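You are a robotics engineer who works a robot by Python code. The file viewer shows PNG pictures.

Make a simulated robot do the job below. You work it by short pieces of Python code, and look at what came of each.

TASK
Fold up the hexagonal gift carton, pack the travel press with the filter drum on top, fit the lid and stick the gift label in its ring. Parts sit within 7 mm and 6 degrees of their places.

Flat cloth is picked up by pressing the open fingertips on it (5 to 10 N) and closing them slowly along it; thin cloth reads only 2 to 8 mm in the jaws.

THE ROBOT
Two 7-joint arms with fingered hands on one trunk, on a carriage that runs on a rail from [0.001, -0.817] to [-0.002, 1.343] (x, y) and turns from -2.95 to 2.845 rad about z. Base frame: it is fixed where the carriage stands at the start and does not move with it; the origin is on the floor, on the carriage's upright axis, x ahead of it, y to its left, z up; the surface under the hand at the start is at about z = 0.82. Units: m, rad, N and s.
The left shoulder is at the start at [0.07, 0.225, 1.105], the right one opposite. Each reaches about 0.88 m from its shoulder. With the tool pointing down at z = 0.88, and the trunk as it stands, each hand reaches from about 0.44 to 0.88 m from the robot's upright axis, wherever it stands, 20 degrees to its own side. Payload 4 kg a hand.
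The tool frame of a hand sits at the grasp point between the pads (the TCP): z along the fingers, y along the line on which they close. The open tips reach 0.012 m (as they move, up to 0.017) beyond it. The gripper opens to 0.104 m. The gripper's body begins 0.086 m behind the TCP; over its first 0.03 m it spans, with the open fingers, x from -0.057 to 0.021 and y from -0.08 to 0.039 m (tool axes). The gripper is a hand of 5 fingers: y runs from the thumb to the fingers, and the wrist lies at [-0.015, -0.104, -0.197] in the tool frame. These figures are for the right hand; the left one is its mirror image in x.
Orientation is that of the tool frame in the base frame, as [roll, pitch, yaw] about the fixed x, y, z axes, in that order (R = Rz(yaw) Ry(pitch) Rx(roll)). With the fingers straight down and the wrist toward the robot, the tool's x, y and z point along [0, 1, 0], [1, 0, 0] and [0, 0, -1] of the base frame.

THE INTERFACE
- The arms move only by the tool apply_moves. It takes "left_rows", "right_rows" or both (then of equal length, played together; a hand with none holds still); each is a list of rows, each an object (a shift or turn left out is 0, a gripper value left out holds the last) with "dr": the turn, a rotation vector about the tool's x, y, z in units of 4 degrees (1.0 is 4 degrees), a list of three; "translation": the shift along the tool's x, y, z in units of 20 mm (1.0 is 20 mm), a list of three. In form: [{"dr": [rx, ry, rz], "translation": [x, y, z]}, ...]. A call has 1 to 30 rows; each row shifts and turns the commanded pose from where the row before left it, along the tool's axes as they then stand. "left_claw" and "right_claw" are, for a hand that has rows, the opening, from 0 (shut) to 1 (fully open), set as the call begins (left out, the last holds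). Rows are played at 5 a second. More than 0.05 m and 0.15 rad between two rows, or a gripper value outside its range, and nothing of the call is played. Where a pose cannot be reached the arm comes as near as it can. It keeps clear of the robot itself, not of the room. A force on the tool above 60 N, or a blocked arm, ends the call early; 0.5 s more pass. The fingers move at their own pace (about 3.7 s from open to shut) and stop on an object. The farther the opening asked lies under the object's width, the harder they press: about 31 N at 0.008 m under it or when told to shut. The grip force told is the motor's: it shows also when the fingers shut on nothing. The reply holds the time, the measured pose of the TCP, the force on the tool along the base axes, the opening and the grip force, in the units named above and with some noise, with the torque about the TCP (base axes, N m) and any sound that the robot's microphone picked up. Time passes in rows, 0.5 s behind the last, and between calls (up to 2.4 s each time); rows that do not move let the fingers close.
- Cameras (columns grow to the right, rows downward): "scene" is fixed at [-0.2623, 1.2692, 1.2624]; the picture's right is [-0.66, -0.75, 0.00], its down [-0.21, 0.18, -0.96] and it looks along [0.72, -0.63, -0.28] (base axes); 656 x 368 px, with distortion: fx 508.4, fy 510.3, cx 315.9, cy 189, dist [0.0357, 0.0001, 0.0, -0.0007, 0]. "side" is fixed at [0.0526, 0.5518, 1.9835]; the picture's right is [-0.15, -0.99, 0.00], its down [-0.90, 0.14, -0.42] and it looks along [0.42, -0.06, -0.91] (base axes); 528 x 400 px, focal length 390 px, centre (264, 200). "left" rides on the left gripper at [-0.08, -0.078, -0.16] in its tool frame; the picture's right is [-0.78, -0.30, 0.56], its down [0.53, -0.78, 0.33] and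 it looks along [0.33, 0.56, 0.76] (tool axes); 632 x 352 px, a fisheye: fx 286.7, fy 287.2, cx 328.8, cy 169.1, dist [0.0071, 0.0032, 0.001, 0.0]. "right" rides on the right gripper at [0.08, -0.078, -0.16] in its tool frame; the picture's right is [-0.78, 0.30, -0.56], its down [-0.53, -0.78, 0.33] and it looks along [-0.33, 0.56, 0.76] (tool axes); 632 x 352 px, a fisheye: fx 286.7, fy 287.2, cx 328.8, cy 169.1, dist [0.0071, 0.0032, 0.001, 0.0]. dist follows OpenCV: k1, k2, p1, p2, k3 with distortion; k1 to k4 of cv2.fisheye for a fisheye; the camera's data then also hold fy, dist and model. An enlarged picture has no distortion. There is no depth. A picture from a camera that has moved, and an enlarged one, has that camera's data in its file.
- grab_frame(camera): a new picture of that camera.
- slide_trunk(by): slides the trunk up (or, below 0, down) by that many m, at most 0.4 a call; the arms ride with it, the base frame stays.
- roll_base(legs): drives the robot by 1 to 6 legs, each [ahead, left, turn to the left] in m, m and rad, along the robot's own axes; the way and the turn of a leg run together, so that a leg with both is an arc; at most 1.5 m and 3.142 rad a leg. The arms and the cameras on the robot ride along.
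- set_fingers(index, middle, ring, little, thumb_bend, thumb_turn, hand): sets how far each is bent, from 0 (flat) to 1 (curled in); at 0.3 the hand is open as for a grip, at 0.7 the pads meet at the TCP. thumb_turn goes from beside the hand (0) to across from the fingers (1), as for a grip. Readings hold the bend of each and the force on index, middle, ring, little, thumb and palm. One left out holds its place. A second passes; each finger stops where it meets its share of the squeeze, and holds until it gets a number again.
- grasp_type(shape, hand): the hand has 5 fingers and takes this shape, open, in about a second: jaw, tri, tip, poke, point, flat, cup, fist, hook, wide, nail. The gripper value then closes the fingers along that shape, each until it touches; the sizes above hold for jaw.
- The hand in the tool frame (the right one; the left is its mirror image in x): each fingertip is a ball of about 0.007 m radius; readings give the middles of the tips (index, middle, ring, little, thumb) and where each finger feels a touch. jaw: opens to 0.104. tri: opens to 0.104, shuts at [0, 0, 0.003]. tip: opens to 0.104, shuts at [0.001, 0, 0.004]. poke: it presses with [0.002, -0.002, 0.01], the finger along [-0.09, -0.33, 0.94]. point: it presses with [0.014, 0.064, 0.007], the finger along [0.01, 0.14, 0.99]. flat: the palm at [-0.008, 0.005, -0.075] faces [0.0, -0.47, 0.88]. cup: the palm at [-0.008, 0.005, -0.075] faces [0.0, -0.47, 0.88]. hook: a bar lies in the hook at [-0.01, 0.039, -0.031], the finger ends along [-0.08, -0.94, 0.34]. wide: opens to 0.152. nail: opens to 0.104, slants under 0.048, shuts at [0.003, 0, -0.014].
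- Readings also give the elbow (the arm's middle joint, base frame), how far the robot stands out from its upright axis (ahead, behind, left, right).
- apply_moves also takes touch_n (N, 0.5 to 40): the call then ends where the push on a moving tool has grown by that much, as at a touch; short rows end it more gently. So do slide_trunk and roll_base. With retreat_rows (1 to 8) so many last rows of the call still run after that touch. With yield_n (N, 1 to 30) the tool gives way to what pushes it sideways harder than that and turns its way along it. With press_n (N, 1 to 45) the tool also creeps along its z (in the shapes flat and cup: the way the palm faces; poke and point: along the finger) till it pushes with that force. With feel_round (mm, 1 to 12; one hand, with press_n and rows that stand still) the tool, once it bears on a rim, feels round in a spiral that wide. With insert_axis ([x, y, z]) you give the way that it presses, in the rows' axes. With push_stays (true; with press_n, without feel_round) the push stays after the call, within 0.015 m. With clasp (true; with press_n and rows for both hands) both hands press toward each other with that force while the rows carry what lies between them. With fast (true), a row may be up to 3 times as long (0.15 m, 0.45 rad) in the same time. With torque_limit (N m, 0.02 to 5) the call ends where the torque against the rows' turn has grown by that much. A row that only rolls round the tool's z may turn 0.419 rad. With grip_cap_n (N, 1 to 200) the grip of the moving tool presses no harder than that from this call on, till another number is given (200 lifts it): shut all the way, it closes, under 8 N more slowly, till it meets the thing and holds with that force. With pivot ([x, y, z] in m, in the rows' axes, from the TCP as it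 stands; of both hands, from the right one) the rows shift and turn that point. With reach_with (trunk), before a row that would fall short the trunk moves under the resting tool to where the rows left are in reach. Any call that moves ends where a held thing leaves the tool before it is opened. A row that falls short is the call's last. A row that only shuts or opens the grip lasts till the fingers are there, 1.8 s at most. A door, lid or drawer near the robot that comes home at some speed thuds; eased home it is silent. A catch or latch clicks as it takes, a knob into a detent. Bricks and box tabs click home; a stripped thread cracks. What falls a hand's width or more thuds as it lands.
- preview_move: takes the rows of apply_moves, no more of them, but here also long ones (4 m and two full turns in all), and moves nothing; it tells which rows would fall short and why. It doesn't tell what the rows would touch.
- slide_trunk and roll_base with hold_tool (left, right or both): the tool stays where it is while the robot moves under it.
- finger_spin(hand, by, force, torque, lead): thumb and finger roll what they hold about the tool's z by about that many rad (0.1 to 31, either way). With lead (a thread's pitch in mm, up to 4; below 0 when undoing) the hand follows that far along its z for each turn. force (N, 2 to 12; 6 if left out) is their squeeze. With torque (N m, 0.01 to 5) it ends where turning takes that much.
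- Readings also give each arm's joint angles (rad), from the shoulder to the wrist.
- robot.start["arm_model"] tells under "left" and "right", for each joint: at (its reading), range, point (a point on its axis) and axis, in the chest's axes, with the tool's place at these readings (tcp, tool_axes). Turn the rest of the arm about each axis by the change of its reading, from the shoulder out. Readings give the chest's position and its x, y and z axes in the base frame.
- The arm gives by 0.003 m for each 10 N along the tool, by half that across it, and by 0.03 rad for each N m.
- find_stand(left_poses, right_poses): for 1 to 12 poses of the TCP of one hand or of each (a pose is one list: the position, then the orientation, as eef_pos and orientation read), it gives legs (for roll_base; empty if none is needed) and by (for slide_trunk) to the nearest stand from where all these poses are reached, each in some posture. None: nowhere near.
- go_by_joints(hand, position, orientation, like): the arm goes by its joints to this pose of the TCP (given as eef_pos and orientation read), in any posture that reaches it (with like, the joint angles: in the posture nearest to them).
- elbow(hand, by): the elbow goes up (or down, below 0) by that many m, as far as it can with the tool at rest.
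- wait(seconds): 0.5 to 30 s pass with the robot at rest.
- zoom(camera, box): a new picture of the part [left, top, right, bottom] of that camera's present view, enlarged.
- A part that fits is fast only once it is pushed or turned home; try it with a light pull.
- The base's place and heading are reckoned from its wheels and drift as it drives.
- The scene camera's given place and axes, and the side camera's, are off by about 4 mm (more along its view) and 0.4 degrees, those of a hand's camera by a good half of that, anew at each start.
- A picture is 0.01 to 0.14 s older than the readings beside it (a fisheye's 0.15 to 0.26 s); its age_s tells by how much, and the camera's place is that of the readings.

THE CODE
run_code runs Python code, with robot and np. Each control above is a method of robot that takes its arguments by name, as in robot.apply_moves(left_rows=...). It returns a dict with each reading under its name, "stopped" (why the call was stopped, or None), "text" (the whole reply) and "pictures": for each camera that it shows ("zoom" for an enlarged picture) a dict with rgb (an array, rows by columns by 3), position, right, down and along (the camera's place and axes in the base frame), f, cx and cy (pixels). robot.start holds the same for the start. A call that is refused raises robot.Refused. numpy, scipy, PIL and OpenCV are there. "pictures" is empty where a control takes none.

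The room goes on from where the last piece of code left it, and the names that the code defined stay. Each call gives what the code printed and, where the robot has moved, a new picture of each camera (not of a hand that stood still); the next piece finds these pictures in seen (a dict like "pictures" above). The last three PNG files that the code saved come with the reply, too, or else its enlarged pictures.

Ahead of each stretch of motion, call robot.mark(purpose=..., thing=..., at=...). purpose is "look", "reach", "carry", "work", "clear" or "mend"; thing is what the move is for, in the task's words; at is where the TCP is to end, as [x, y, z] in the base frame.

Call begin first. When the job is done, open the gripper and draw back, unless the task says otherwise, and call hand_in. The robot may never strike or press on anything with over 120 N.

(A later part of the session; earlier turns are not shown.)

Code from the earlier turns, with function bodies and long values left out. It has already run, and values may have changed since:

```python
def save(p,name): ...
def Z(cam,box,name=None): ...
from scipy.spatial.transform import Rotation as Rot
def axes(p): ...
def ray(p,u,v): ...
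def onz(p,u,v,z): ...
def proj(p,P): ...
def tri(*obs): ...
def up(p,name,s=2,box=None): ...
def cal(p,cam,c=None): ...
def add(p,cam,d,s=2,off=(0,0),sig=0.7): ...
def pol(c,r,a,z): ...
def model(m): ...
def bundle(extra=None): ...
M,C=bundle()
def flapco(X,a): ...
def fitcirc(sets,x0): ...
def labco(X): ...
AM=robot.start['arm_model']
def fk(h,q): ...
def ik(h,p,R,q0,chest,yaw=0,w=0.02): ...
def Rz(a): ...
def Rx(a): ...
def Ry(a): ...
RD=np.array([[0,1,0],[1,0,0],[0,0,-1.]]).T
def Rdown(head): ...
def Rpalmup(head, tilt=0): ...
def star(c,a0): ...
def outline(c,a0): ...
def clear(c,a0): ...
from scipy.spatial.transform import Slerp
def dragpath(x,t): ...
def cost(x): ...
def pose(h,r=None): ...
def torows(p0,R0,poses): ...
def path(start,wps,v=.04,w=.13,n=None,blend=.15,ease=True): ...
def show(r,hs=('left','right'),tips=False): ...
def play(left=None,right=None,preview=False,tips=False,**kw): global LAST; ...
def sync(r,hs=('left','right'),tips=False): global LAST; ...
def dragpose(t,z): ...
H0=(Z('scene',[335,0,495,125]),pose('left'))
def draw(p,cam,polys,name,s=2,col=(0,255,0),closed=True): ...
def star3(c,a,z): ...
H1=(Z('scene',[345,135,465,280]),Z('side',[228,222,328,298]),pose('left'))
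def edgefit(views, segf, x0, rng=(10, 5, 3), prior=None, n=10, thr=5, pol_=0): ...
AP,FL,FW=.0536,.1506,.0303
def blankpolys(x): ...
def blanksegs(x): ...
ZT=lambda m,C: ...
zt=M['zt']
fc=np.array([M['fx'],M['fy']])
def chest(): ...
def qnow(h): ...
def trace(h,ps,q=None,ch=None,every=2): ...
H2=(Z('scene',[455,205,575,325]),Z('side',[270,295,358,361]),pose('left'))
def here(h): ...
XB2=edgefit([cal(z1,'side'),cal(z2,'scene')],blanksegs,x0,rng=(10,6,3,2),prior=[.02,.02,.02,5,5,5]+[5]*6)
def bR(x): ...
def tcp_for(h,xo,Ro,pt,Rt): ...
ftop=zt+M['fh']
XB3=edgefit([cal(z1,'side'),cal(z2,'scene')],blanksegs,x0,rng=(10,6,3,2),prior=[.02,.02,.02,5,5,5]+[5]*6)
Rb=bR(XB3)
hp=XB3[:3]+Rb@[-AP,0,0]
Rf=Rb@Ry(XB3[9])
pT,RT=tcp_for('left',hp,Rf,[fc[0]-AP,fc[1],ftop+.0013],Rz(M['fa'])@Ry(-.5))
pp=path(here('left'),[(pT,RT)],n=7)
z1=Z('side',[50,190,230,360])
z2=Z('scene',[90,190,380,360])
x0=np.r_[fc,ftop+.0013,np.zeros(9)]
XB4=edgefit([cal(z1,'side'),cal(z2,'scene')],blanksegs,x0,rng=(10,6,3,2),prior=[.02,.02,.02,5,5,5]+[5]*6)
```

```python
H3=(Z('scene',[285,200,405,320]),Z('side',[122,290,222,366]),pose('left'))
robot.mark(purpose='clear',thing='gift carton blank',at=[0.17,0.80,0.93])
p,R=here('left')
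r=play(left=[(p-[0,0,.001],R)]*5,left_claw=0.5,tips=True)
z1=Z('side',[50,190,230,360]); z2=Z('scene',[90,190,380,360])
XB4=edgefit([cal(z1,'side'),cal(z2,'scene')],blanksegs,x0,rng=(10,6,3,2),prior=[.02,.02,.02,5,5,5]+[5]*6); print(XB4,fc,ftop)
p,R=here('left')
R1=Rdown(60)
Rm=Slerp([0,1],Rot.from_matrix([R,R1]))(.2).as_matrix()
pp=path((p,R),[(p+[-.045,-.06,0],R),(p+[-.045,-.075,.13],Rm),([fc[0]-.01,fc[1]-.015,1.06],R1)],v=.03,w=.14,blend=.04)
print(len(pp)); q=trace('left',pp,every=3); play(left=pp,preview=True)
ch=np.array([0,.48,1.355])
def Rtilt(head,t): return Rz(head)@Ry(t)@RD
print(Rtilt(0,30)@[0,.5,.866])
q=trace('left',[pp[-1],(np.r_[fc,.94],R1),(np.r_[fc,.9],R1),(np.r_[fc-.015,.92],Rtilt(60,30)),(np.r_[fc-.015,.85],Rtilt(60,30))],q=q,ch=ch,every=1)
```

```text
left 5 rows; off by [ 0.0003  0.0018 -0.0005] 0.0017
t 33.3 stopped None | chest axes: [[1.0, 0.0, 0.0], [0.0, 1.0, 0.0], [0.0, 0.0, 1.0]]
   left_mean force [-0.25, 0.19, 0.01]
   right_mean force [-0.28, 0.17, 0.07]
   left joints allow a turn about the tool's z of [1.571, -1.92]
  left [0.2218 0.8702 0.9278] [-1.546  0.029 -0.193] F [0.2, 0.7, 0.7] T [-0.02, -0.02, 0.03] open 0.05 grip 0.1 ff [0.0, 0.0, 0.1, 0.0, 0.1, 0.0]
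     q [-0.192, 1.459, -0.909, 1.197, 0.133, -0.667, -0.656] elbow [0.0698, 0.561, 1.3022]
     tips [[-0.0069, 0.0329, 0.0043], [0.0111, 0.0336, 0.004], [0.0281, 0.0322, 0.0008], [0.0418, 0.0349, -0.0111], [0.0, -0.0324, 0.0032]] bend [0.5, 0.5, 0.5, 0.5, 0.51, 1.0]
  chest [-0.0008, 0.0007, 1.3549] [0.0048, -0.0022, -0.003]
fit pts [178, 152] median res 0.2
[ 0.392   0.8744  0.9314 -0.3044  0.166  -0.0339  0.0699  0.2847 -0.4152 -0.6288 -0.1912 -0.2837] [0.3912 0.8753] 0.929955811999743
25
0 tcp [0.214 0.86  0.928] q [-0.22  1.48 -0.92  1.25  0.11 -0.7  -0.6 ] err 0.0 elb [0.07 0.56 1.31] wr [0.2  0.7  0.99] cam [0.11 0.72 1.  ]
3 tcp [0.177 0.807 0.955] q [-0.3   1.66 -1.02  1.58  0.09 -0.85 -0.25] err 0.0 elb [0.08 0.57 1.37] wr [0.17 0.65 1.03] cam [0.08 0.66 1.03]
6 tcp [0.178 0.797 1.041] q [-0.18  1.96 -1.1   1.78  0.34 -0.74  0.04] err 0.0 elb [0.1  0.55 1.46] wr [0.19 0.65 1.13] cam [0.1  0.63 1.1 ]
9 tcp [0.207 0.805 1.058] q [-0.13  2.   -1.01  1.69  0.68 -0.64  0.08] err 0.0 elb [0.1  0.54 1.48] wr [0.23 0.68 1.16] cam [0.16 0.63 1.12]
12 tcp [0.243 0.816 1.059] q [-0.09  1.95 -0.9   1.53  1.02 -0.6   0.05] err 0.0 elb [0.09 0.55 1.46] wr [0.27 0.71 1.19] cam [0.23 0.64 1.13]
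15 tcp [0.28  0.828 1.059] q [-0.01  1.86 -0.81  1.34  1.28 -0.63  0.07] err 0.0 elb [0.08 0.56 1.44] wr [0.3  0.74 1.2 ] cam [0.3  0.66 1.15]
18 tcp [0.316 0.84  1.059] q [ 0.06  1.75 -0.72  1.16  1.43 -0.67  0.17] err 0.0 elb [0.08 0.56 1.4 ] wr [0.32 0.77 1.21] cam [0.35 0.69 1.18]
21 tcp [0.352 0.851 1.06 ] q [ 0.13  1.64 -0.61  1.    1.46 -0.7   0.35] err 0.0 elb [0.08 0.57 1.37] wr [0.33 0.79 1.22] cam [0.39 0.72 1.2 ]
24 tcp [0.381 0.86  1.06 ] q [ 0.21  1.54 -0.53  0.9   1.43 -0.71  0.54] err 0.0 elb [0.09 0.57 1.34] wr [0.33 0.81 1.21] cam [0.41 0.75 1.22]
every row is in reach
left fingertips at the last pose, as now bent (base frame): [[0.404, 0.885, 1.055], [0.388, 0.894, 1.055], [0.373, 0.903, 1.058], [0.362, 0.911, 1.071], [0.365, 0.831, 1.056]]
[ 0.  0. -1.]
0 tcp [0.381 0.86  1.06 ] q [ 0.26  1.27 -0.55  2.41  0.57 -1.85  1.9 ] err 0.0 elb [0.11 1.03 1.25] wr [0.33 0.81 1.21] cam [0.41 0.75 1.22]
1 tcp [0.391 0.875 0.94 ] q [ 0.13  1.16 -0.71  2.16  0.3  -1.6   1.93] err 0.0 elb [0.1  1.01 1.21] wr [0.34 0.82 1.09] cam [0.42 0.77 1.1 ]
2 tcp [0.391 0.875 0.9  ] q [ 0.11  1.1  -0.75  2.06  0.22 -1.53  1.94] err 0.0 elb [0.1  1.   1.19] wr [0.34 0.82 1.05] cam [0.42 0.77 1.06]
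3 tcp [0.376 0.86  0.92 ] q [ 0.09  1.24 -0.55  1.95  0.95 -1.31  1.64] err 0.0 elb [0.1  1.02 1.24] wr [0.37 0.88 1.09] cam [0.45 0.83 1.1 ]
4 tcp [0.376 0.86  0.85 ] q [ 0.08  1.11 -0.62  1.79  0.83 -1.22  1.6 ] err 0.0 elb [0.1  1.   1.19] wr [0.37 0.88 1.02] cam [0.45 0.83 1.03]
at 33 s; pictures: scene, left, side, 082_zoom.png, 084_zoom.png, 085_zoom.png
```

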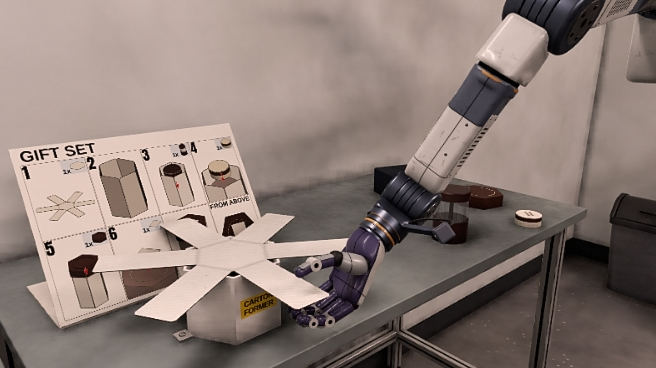

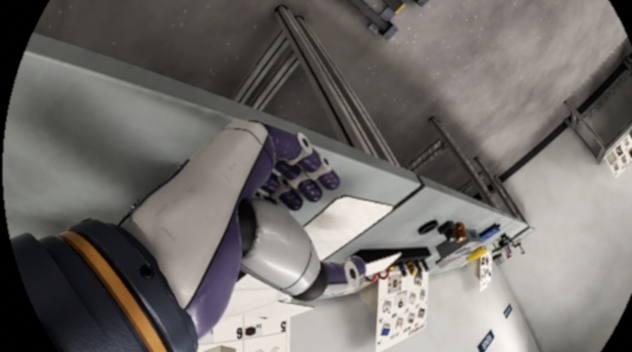

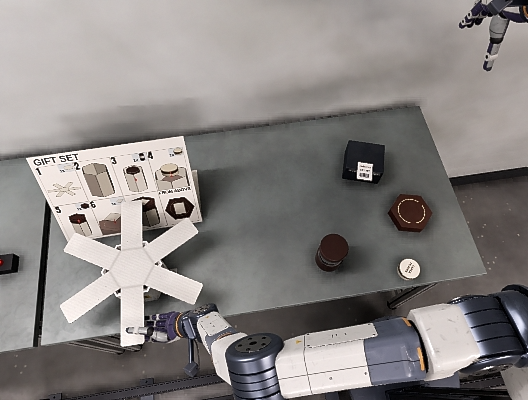

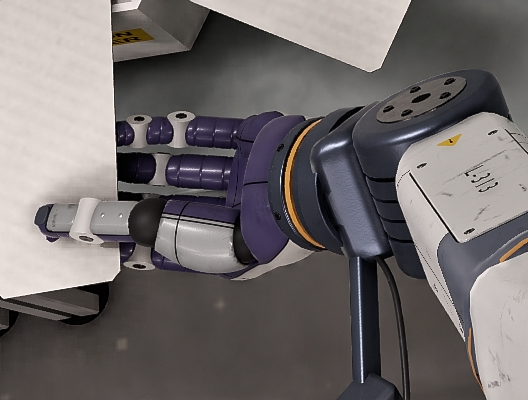

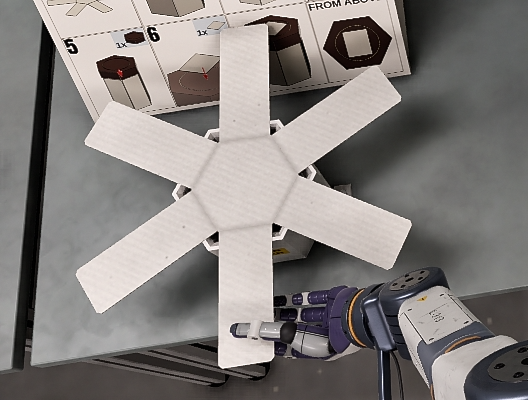

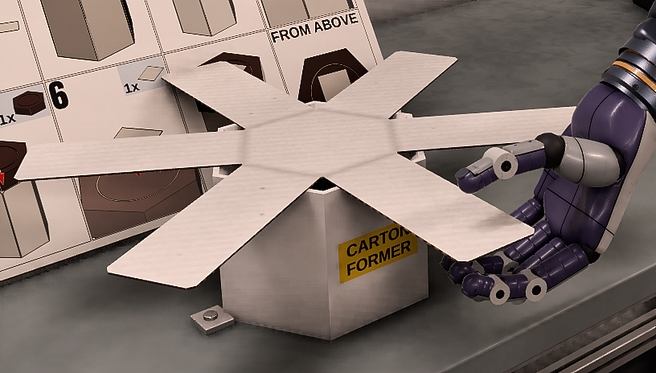

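```python
robot.mark(purpose='reach',thing='gift carton: middle of its base',at=[float(fc[0]),float(fc[1]),0.945])
r=play(left=pp,tips=True)
H4=(Z('scene',[170,40,330,215]),Z('side',[90,215,210,305]),pose('left'))
def best(h,p,R,ch,yaw):
    lo,hi=np.array(AM[h]['range']).T; out=[]
    for q0 in ([.3,.8,0,1.6,0,0,0],[.5,.5,-.5,1.5,-1,1,-1],[.5,.5,-.5,1.5,-1,1,1.5]):
        q,e,er,pts=ik(h,p,R,np.array(q0,float),ch,yaw)
        if e<.002 and er<.01: out.append((round(float(np.minimum(q-lo,hi-q).min()),2),q))
    return max(out,key=lambda a:a[0]) if out else (-1,None)
TG=dict(press=([.363,.31,.925],Rdown(0)),drum=([.291,.081,.835],Rdown(-30)),lid=([.466,.021,.83],Rdown(-14.5)),label=([.585,.153,.896],Rpalmup(-18.8,10)),
 pressP=([*fc,.925],Rdown(30)),pressH=([*fc,1.1],Rdown(30)),pressP90=([*fc,.925],Rdown(90)),lidP=([*fc,.95],Rdown(60)),labP=([*fc-.015,.99],Rpalmup(60,35)))
for y,yaw in [(.4,20),(.45,15),(.45,25),(.5,0),(.5,15),(.55,0),(.55,12)]:
    print(y,yaw,{k:best('right',np.array(p),R,np.array([0,y,1.355]),np.radians(yaw))[0] for k,(p,R) in TG.items()})
up(H4[0],'a.png'); up(H4[1],'b.png')
```

```text
left 25 rows; off by [-0.0006 -0.0003 -0.0013] 0.0086
t 38.7 stopped None | chest axes: [[1.0, 0.0, 0.0], [0.0, 1.0, -0.0001], [0.0, 0.0001, 1.0]]
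   left joints allow a turn about the tool's z of [0.698, -1.047]
  left [0.3806 0.86   1.0587] [-3.134  0.     2.622] F [-0.1, -0.1, -0.9] T [-0.01, -0.02, -0.01] open 0.05 grip 0.0 ff [0.1, 0.0, 0.0, 0.1, 0.0, 0.1]
     q [0.15, 1.529, -0.447, 0.883, 1.414, -0.733, 0.529] elbow [0.0894, 0.5664, 1.3345]
     tips [[-0.0069, 0.0329, 0.0043], [0.0111, 0.0336, 0.004], [0.0281, 0.0322, 0.0008], [0.0421, 0.0359, -0.012], [0.0, -0.0324, 0.0032]] bend [0.5, 0.5, 0.5, 0.5, 0.51, 1.0]
  chest [-0.0008, 0.0008, 1.3549] [0.0048, -0.0022, -0.003]
0.4 20 {'press': 0.1, 'drum': 0.17, 'lid': 0.68, 'label': 0.65, 'pressP': -1, 'pressH': -1, 'pressP90': -1, 'lidP': -1, 'labP': -1}
0.45 15 {'press': 0.1, 'drum': 0.38, 'lid': 0.78, 'label': 0.7, 'pressP': -1, 'pressH': -1, 'pressP90': -1, 'lidP': -1, 'labP': 0.03}
0.45 25 {'press': 0.04, 'drum': 0.22, 'lid': 0.42, 'label': 0.63, 'pressP': 0.08, 'pressH': 0.15, 'pressP90': 0.12, 'lidP': 0.25, 'labP': 0.23}
0.5 0 {'press': 0.19, 'drum': 0.47, 'lid': 0.97, 'label': 0.88, 'pressP': -1, 'pressH': -1, 'pressP90': -1, 'lidP': -1, 'labP': -1}
0.5 15 {'press': 0.08, 'drum': 0.36, 'lid': 0.81, 'label': 0.73, 'pressP': 0.03, 'pressH': 0.08, 'pressP90': 0.12, 'lidP': 0.03, 'labP': 0.18}
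0.55 0 {'press': 0.19, 'drum': 0.55, 'lid': 1.09, 'label': 0.91, 'pressP': -1, 'pressH': -1, 'pressP90': 0.03, 'lidP': 0.03, 'labP': 0.04}
0.55 12 {'press': 0.12, 'drum': 0.31, 'lid': 0.93, 'label': 0.79, 'pressP': 0.14, 'pressH': 0.17, 'pressP90': 0.19, 'lidP': 0.03, 'labP': 0.27}
at 39 s; pictures: scene, left, side, a.png, b.png
```

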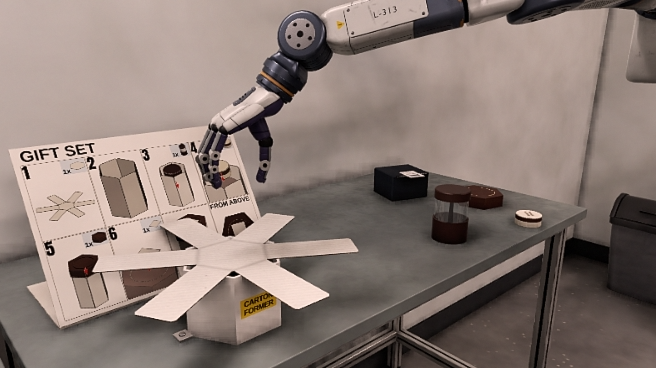

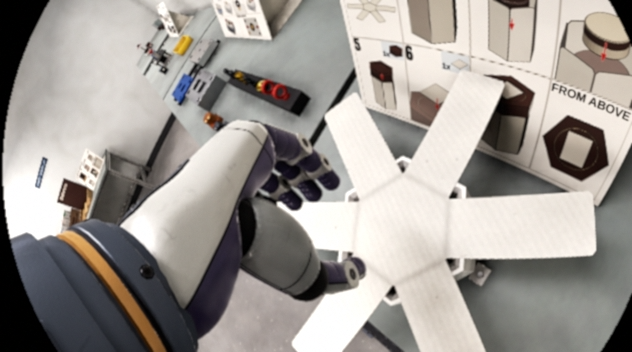

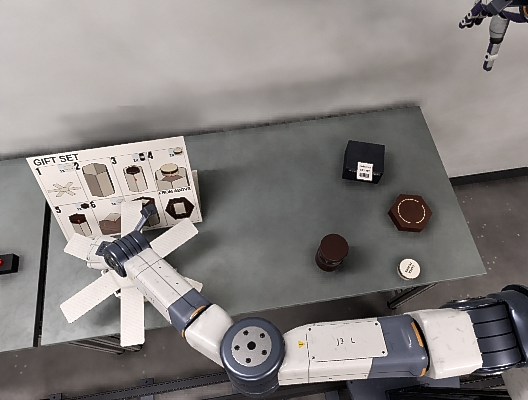

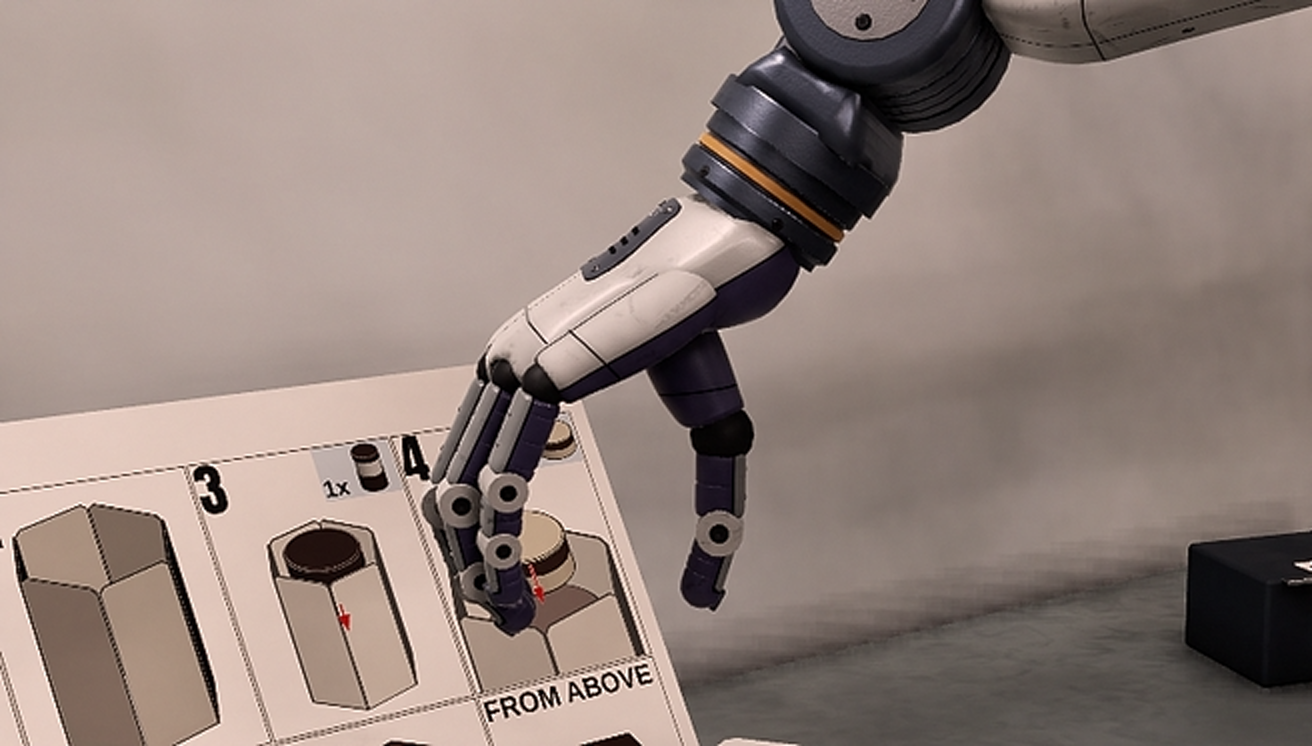

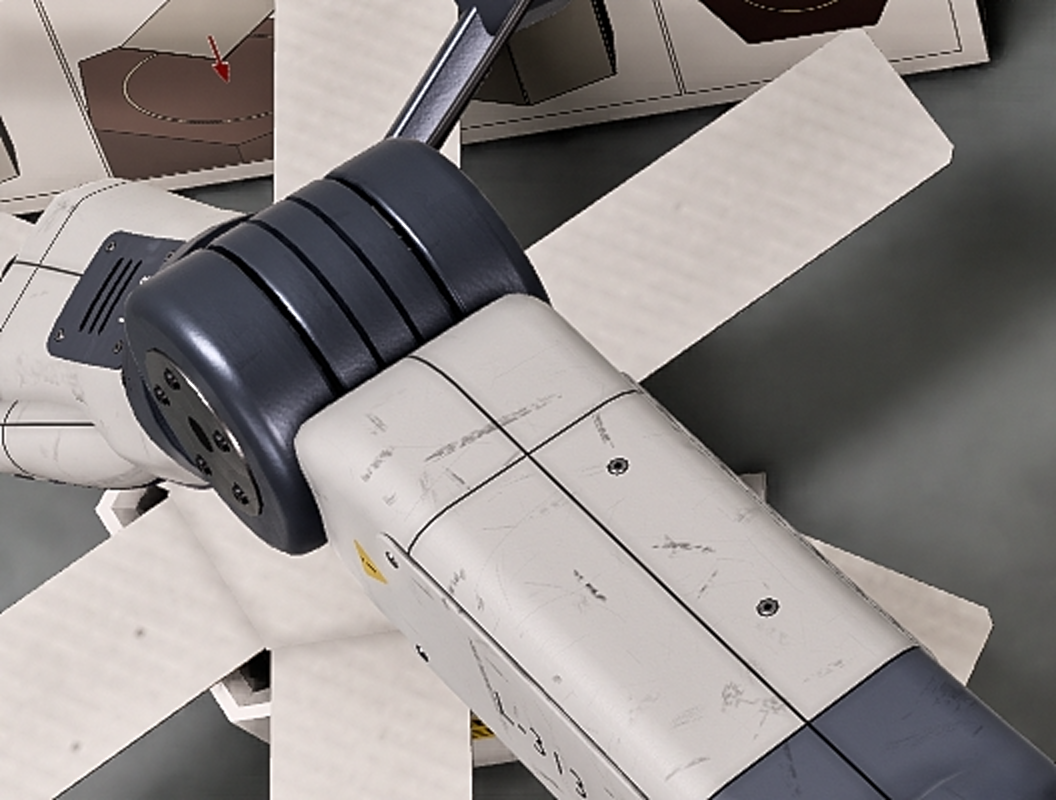

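```python
def toolpt(H,k,u,v,x,s=2,cam='scene',ax=0):
    p,R=H[-1]; o,d=ray(cal(H[k],cam),u/s,v/s); o=R.T@(o-p); d=R.T@d; return o+d*(x-o[ax])/d[ax]
for nm,(u,v),x in [('lMCP',(541,381),.046),('lPIP',(507,492),.053),('lDIP',(502,551),.051),('rMCP',(507,372),.028),('rPIP',(461,505),.037),('rDIP',(479,583),.036),('mPIPback',(420,503),.011),('mknuck',(479,365),.01),('knuck2',(492,335),.01),('back',(530,303),.012),('plate',(585,262),.012),('plate2',(668,198),.012),('fl_d',(681,176),.015),('fl_p',(828,266),.015),('body_d',(711,100),.015),('body_p',(870,219),.015),('body_p2',(900,165),.015),('heel',(785,297),.02),('tMCP',(722,435),0),('tMCPb',(754,435),0),('tbulb',(738,385),0),('tIP',(718,534),.009),('tIPb',(744,534),0),('ttip',(703,587),0),('tCMC',(678,340),0)]:
    print(nm,toolpt(H4,0,u,v,x))
TG=dict(press=([.363,.31,.925],Rdown(-30)),drum=([.291,.081,.835],Rdown(-50)),drum0=([.291,.081,.835],Rdown(-80)),lid=([.466,.021,.83],Rdown(-14.5)),lid2=([.466,.021,.83],Rdown(-74.5)),lidup=([.466,.021,1.0],Rdown(-14.5)),label=([.585,.153,.896],Rpalmup(-18.8,10)),
 pressP=([*fc,.925],Rdown(30)),pressH=([*fc,1.1],Rdown(30)),push=([*fc-.015,.85],Rtilt(60,30)),lidP=([*fc,.95],Rdown(60)),labP=([*fc-.015,.99],Rpalmup(60,35)))
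for y,yaw in [(.18,0),(.22,0),(.22,-12),(.27,-15)]:
    print(y,yaw,{k:best('left',np.array(p),R,np.array([0,y,1.355]),np.radians(yaw))[0] for k,(p,R) in TG.items()})
up(H1[1],'a.png'); up(H2[1],'b.png'); up(H0[0],'c.png')
```

```text
lMCP [ 0.046   0.0219 -0.0818]
lPIP [ 0.053   0.0351 -0.047 ]
lDIP [ 0.051   0.0379 -0.0268]
rMCP [ 0.028   0.0326 -0.0822]
rPIP [ 0.037   0.0504 -0.0398]
rDIP [ 0.036   0.0463 -0.0123]
mPIPback [ 0.011   0.0647 -0.0353]
mknuck [ 0.01    0.0418 -0.082 ]
knuck2 [ 0.01    0.0368 -0.0921]
back [ 0.012   0.0235 -0.1027]
plate [ 0.012   0.0044 -0.116 ]
plate2 [ 0.012  -0.0244 -0.1366]
fl_d [ 0.015  -0.0288 -0.144 ]
fl_p [ 0.015  -0.0781 -0.1125]
body_d [ 0.015  -0.0397 -0.1687]
body_p [ 0.015  -0.093  -0.1281]
body_p2 [ 0.015  -0.1037 -0.1461]
heel [ 0.02   -0.0623 -0.103 ]
tMCP [ 0.     -0.041  -0.0522]
tMCPb [ 0.     -0.0525 -0.0517]
tbulb [ 0.     -0.0473 -0.0698]
tIP [ 0.009  -0.0375 -0.0183]
tIPb [ 0.     -0.0478 -0.0156]
ttip [ 0.     -0.0323  0.0033]
tCMC [ 0.     -0.0268 -0.0866]
0.18 0 {'press': 0.24, 'drum': 0.48, 'drum0': 0.64, 'lid': 0.11, 'lid2': 0.32, 'lidup': 0.3, 'label': 0.69, 'pressP': 0.85, 'pressH': 0.55, 'push': 0.69, 'lidP': 0.97, 'labP': 0.85}
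0.22 0 {'press': 0.26, 'drum': 0.36, 'drum0': 0.52, 'lid': 0.08, 'lid2': 0.23, 'lidup': 0.26, 'label': 0.58, 'pressP': 0.93, 'pressH': 0.51, 'push': 0.62, 'lidP': 0.87, 'labP': 0.74}
0.22 -12 {'press': 0.16, 'drum': 0.42, 'drum0': 0.66, 'lid': 0.12, 'lid2': 0.4, 'lidup': 0.28, 'label': 0.81, 'pressP': 0.56, 'pressH': 0.42, 'push': 0.63, 'lidP': 0.71, 'labP': 0.64}
0.27 -15 {'press': 0.17, 'drum': 0.3, 'drum0': 0.54, 'lid': 0.07, 'lid2': 0.3, 'lidup': 0.33, 'label': 0.72, 'pressP': 0.46, 'pressH': 0.39, 'push': 0.68, 'lidP': 0.66, 'labP': 0.55}
at 39 s; pictures: a.png, b.png, c.png
```

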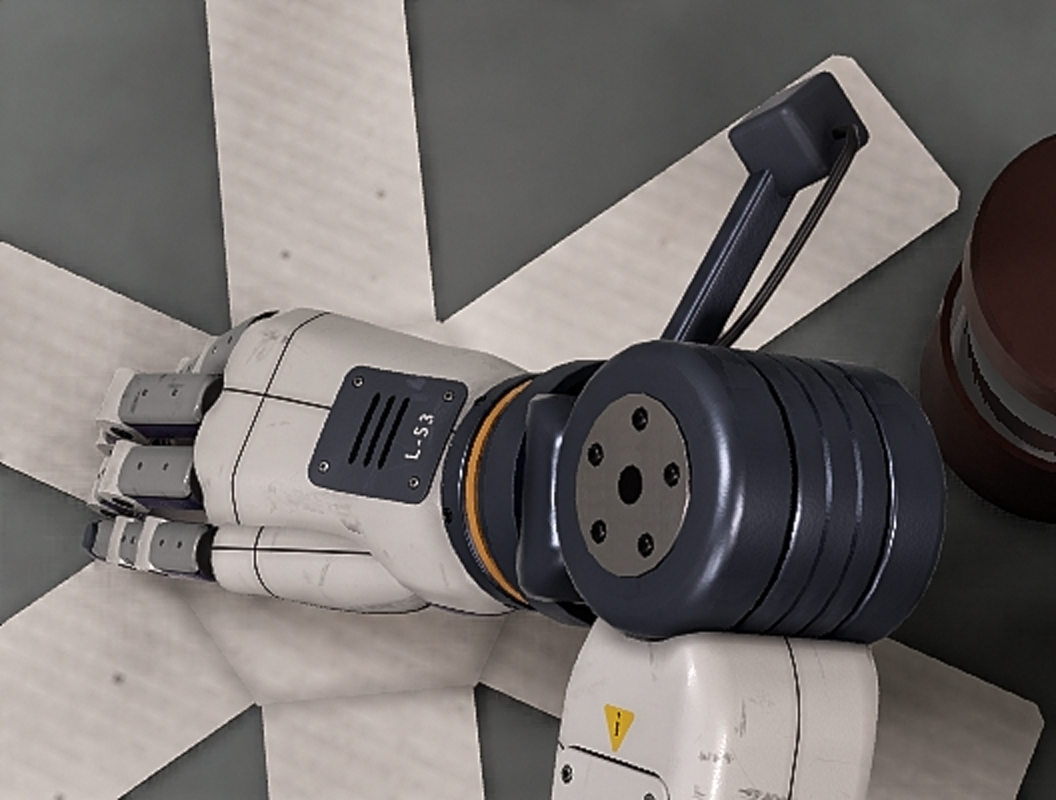

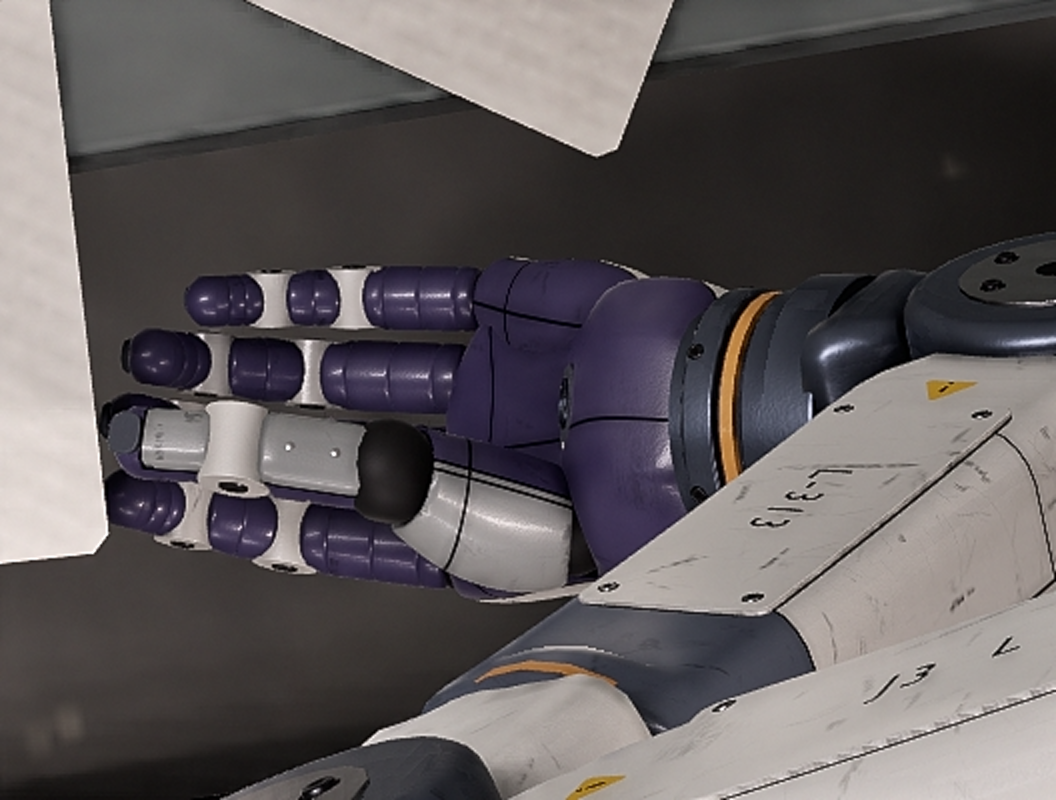

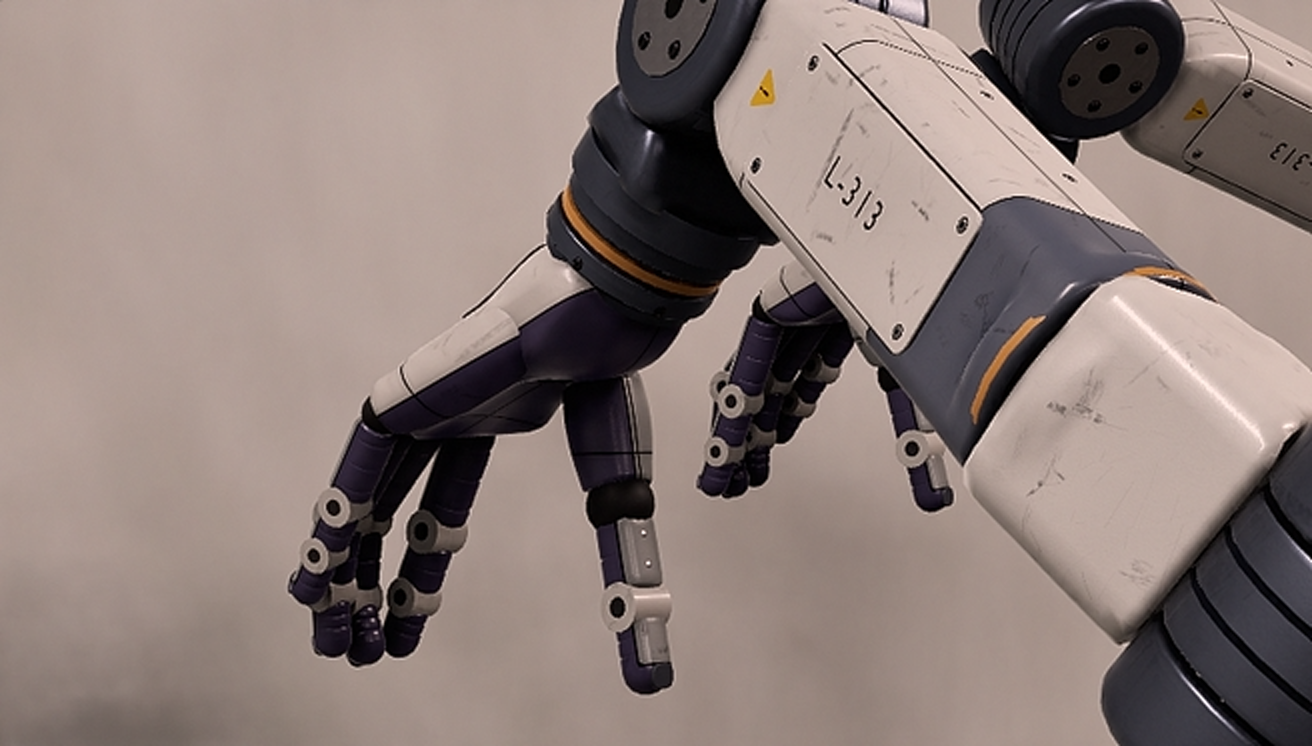

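```python
def chain(mcp,tip,L,frac=.9):
    # planar 3-link finger in y-z, DIP angle = frac*PIP angle
    d=np.array(tip[1:])-mcp[1:]; from scipy.optimize import brentq
    def end(b): a=np.array([0,b,b*(1+frac)]); return np.array([(L*np.cos(a)).sum(),(L*np.sin(a)).sum()])
    n=min(np.linalg.norm(d),L.sum()-1e-6); b=brentq(lambda b:np.linalg.norm(end(b))-n,0,1.9)
    e=end(b); a=np.arctan2(d[1],d[0])-np.arctan2(e[1],e[0])+np.array([0,b,b*(1+frac)])
    P=mcp[1:]+np.cumsum(np.c_[L*np.cos(a),L*np.sin(a)],0); x=mcp[0]+(tip[0]-mcp[0])*np.cumsum(L)/L.sum()
    return np.c_[x,P]
MCP=np.array([[-.013,.025,-.08],[.008,.033,-.081],[.028,.0326,-.082],[.046,.022,-.082]])
LL=np.array([[.044,.026,.019],[.049,.029,.02],[.046,.028,.019],[.037,.0205,.016]])
def spheres(tips):
    tips=np.array(tips); S=[]
    for i in range(4):
        c=chain(MCP[i],tips[i],LL[i]); S+=[[*MCP[i],.012],[*c[0],.0105],[*c[1],.0095],[*tips[i],.0075]]
    ty=tips[4][1]+.0324
    S+=[[-.008,-.027,-.085,.015],[-.006,-.034+.2*ty,-.068,.014],[-.003,-.041+.42*ty,-.052,.012],[0,-.038+.75*ty,-.018,.0105],[*tips[4],.0075]]
    S+=[[.046,-.012,-.1,.012],[.03,-.05,-.112,.016],[0,-.05,-.112,.016],[.01,.026,-.089,.012],[.028,.024,-.089,.012],[-.012,.012,-.092,.012],[.012,-.004,-.108,.012],[.028,-.004,-.108,.012]]
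    for al,rr in [(0,.03),(.02,.034),(.04,.034)]:
        for a in np.linspace(0,2*np.pi,16,endpoint=False):
            S.append([*(np.array([.015,-.0535,-.128])-al*np.array([0,.602,.799])+rr*(np.cos(a)*np.array([1,0,0])+np.sin(a)*np.array([0,.799,-.602]))),0])
    return np.array(S)
NH=np.array([[np.cos(a),np.sin(a)] for a in np.radians(np.arange(6)*60)])
from scipy.optimize import linprog
def fitin(S,R,hmax=.152,ap=.0525):
    W=S[:,:3]@R.T; z0=(W[:,2]-S[:,3]).min(); k=W[:,2]-S[:,3]*.5-z0<hmax
    sup=((W[k,:2]@NH.T)+S[k,3:]).max(0)
    s=linprog([0,0,-1],A_ub=np.c_[NH,np.ones(6)],b_ub=ap-sup,bounds=[(None,None)]*3); return s.x,z0
for fy in (.033,.043):
  tips=[[-.007,fy,.004],[.011,fy,.004],[.028,fy,.001],[.042,fy+.003,-.013],[0,.004,.002]]; S=spheres(tips)
  for hd in (30,45,60):
    for t in (24,30,36):
        R=Rtilt(hd,t); x,z0=fitin(S,R); print(fy,hd,t,'margin',round(x[2],4),'midtip off',Rz(-hd)[:2,:2]@((R@tips[1])[:2]+x[:2]))
Fl2=Z('left',[300,120,520,340])
r=robot.roll_base(legs=[[0,0.18,0]],hold_tool='left'); sync(r)
```

```text
0.033 30 24 margin 0.0037 midtip off [-0.0005 -0.0038]
0.033 30 30 margin 0.0036 midtip off [-0.0087 -0.0041]
0.033 30 36 margin 0.002 midtip off [-0.0149 -0.0044]
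0.033 45 24 margin 0.0036 midtip off [-0.0017 -0.003 ]
0.033 45 30 margin 0.0033 midtip off [-0.0095 -0.003 ]
0.033 45 36 margin 0.0022 midtip off [-0.0152 -0.0024]
0.033 60 24 margin 0.004 midtip off [-0.0039 -0.0049]
0.033 60 30 margin 0.0036 midtip off [-0.0116 -0.005 ]
0.033 60 36 margin 0.0024 midtip off [-0.0172 -0.0051]
0.043 30 24 margin 0.0026 midtip off [ 0.0084 -0.0059]
0.043 30 30 margin 0.0036 midtip off [-0.0001 -0.0041]
0.043 30 36 margin 0.002 midtip off [-0.0068 -0.0044]
0.043 45 24 margin 0.0025 midtip off [ 0.0069 -0.0051]
0.043 45 30 margin 0.0033 midtip off [-0.0008 -0.003 ]
0.043 45 36 margin 0.0022 midtip off [-0.0071 -0.0024]
0.043 60 24 margin 0.0039 midtip off [ 0.0052 -0.005 ]
0.043 60 30 margin 0.0036 midtip off [-0.0029 -0.005 ]
0.043 60 36 margin 0.0024 midtip off [-0.0091 -0.0051]
t 43.0 stopped None | chest axes: [[1.0, 0.0007, 0.0], [-0.0007, 1.0, 0.0005], [0.0, -0.0005, 1.0]]
  left [0.3812 0.8581 1.0597] [-3.138 -0.004  2.621] F [0.0, -0.8, -0.5] T [0.02, 0.02, -0.02] open 0.05 grip 0.1 ff [0.0, 0.0, 0.1, 0.0, 0.0, 0.0]
     q [0.061, 1.937, -0.778, 1.735, 0.993, -0.644, 1.623] elbow [0.0765, 0.7244, 1.4649]
  right [0.6052 0.2109 1.3968] [-3.141  0.     1.572] F [0.0, -1.0, 0.3] T [0.0, -0.01, -0.01] open 0.1037 grip 0.2 ff [0.0, 0.1, 0.0, 0.0, 0.0, 0.0]
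     q [1.957, 0.162, -1.386, 1.304, -1.855, 1.637, -2.033] elbow [0.3811, -0.0817, 1.4843]
  chest [-0.0004, 0.1791, 1.3541] [0.0009, 0.1806, -0.004]
at 43 s; pictures: scene, right, side, 092_zoom.png
```

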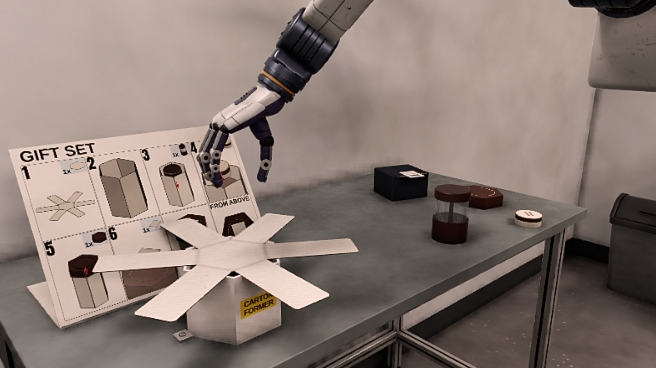

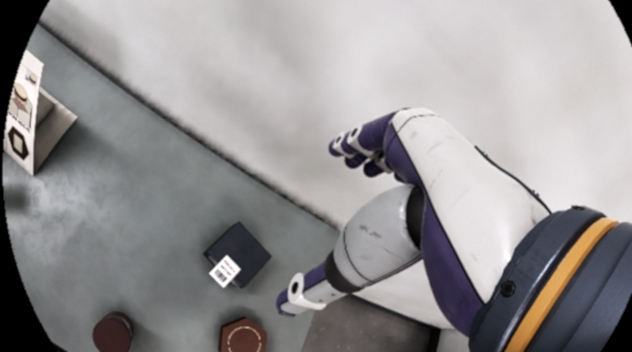

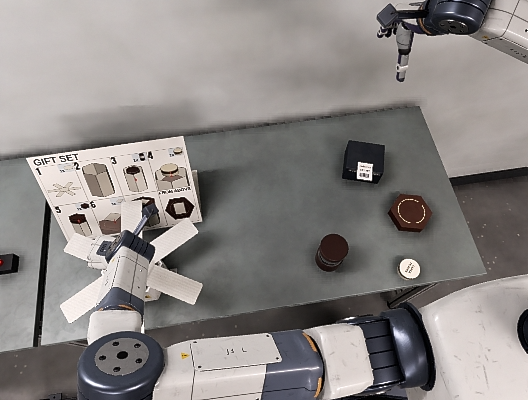

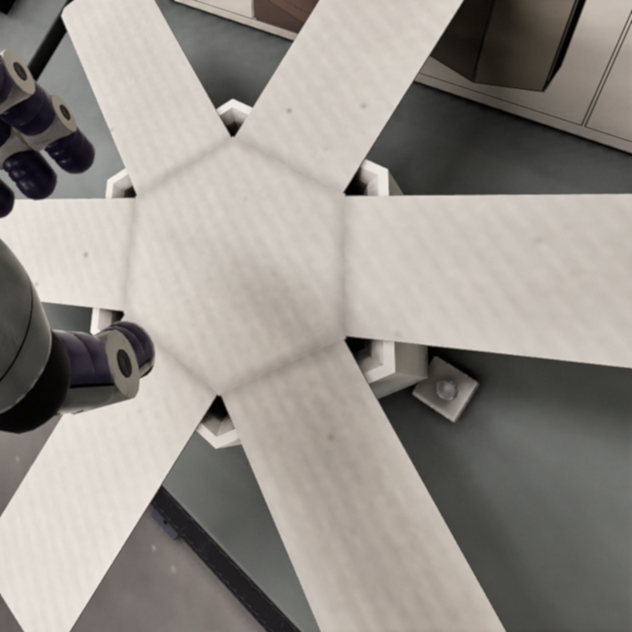

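```python
Fl3=Z('left',[300,120,520,340]); Fl4=Z('left',[300,120,520,340])
def f3(y): x=XB4.copy(); x[[0,1,3]]=y; return blanksegs(x)
for F_ in (Fl2,Fl3,Fl4):
    print(edgefit([cal(F_,'left')],f3,XB4[[0,1,3]],rng=(14,7,3),n=20)-XB4[[0,1,3]], F_['position'])
Lr2=Z('right',[195,220,275,300])
W=model(M)
def labpoly(x): 
    return np.array([[1,1,0],[1,-1,0],[-1,-1,0],[-1,1,0]])*[M['tl']/2,M['tw']/2,0]@bR(x).T+x[:3]
def labsegs(x): P=labpoly(x); return [[P[i],P[(i+1)%4]] for i in range(4)]
XL=np.array([M['tx'],M['ty'],M['tz'],M['ta'],0,0])
def f4(y): x=XL.copy(); x[[0,1,3]]=y; return labsegs(x)
print(edgefit([cal(Lr2,'right')],f4,XL[[0,1,3]],rng=(20,7,3))-XL[[0,1,3]])
draw(Fl3,'left',blankpolys(XB4),'a.png',1); draw(Lr2,'right',[labpoly(XL)],'b.png',1)
```

```text
fit pts [159] median res 0.57
[ 0.0023 -0.0023  0.3483] [0.4131 0.755  1.2191]
fit pts [166] median res 0.26
[ 0.0013 -0.0019 -0.0118] [0.4144 0.7519 1.2191]
fit pts [167] median res 0.26
[ 0.0013 -0.0019 -0.0139] [0.4144 0.7519 1.2191]
fit pts [40] median res 0.28
[ 0.0011 -0.0016 -0.0596]
at 43 s; pictures: a.png, b.png
```

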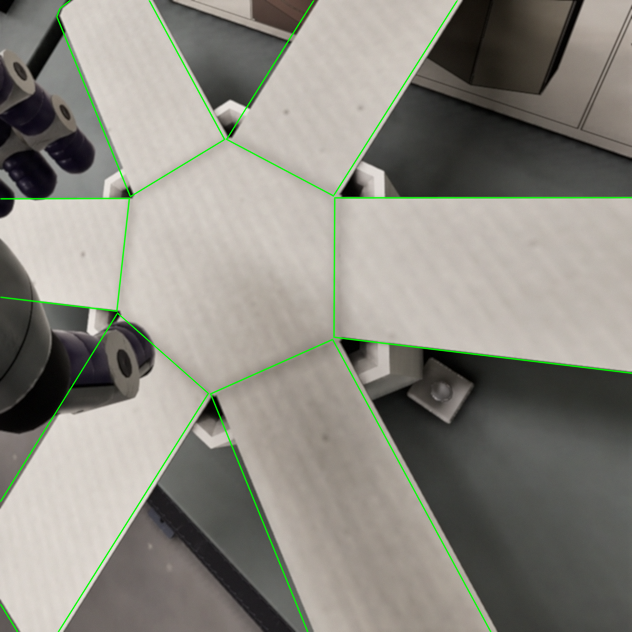

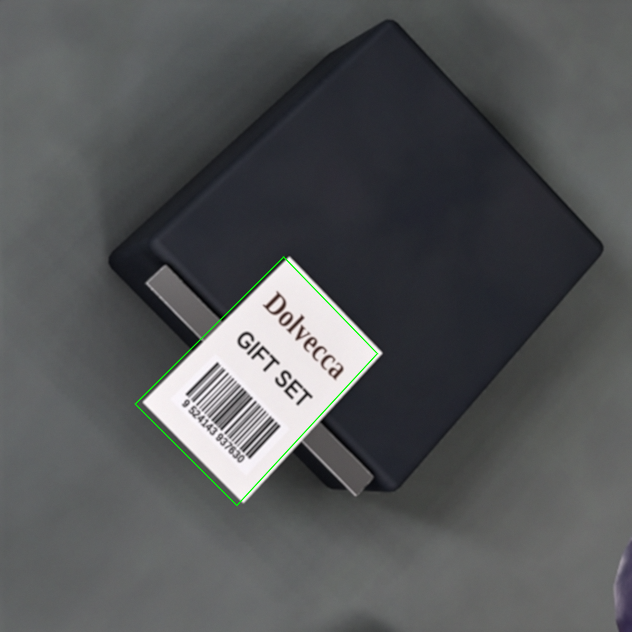

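```python
OFF=np.array([.0012,-.0018,0]); FC=np.r_[fc,0]+OFF
Rp=Rdown(40)@Ry(-2); ct=np.array([.006,.006,.0112])
def pushpose(h): return FC+[0,0,ftop+.0015-h]-Rp@ct,Rp
r=play(left=path(here('left'),[pushpose(-.006)],v=.03))
robot.mark(purpose='work',thing='gift carton: fold it up by pushing its base into the former',at=[float(v) for v in pushpose(.036)[0]])
r=play(left=path(here('left'),[pushpose(-.002),pushpose(.015)],n=9,ease=False,blend=0),touch_n=30,tips=True,grip_cap_n=200)
def lookcarton(x0,name='a.png',rng=(14,8,4,2),box=[110,130,360,350]):
    z1=Z('side',[50,190,230,360]); z2=Z('scene',box)
    X=edgefit([cal(z1,'side'),cal(z2,'scene')],blanksegs,x0,rng=rng,prior=[.003,.003,.004,2,4,4]+[10]*6); print(X,'depth',ftop+.0015-X[2])
    draw(z2,'scene',blankpolys(X),name); draw(z1,'side',blankpolys(X),'b.png'); return X
X=lookcarton(np.r_[fc,ftop+.0015-.012,0,0,0,[38]*6])
```

```text
left 5 rows; off by [-0.0011  0.0007 -0.0003] 0.0022
t 44.4 stopped None | chest axes: [[1.0, 0.0007, 0.0], [-0.0007, 1.0, 0.0], [0.0, 0.0, 1.0]]
   left joints allow a turn about the tool's z of [0.175, -2.443]
  left [0.3903 0.866  0.9486] [-3.14   0.036  2.268] F [-0.5, -0.6, 0.3] T [-0.01, 0.0, -0.01] open 0.05 grip 0.0 ff [0.0, 0.0, 0.1, 0.0, 0.0, 0.1]
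     q [-0.003, 1.669, -0.827, 1.478, 0.815, -0.288, 1.37] elbow [0.0823, 0.7422, 1.3738]
  chest [-0.0007, 0.1788, 1.3541] [0.0009, 0.1807, -0.004]
left 9 rows; off by [ 0.0031 -0.0002  0.0037] 0.0037
t 46.7 stopped None | chest axes: [[1.0, 0.0007, 0.0006], [-0.0007, 1.0, 0.001], [-0.0006, -0.001, 1.0]]
   left_touch [None, [0.0141, 0.0318, 0.0118], None, None, [-0.0045, -0.0374, 0.0122]]
   left joints allow a turn about the tool's z of [0.0, -2.443]
  left [0.3945 0.8651 0.9316] [3.138 0.035 2.268] F [0.7, -0.4, 6.9] T [0.05, 0.0, 0.05] open 0.051 grip 0.1 ff [0.0, 4.2, 0.0, 0.0, 2.5, 0.1]
     q [0.003, 1.611, -0.815, 1.436, 0.787, -0.298, 1.356] elbow [0.084, 0.7416, 1.3557]
     tips [[-0.0063, 0.0326, 0.0042], [0.0116, 0.0321, 0.003], [0.0281, 0.0322, 0.0008], [0.0421, 0.0359, -0.012], [0.0005, -0.0331, 0.0035]] bend [0.5, 0.51, 0.5, 0.5, 0.53, 1.0]
  chest [-0.0015, 0.1771, 1.3544] [0.0009, 0.1807, -0.004]
fit pts [155, 118] median res 0.24
[ 0.3926  0.8751  0.9189 -0.3373  0.0138 -0.3559 40.3411 39.6855 37.3939 39.7181 35.8819 38.2155] depth 0.01256563425518431
at 47 s; pictures: scene, left, side, a.png, b.png
```

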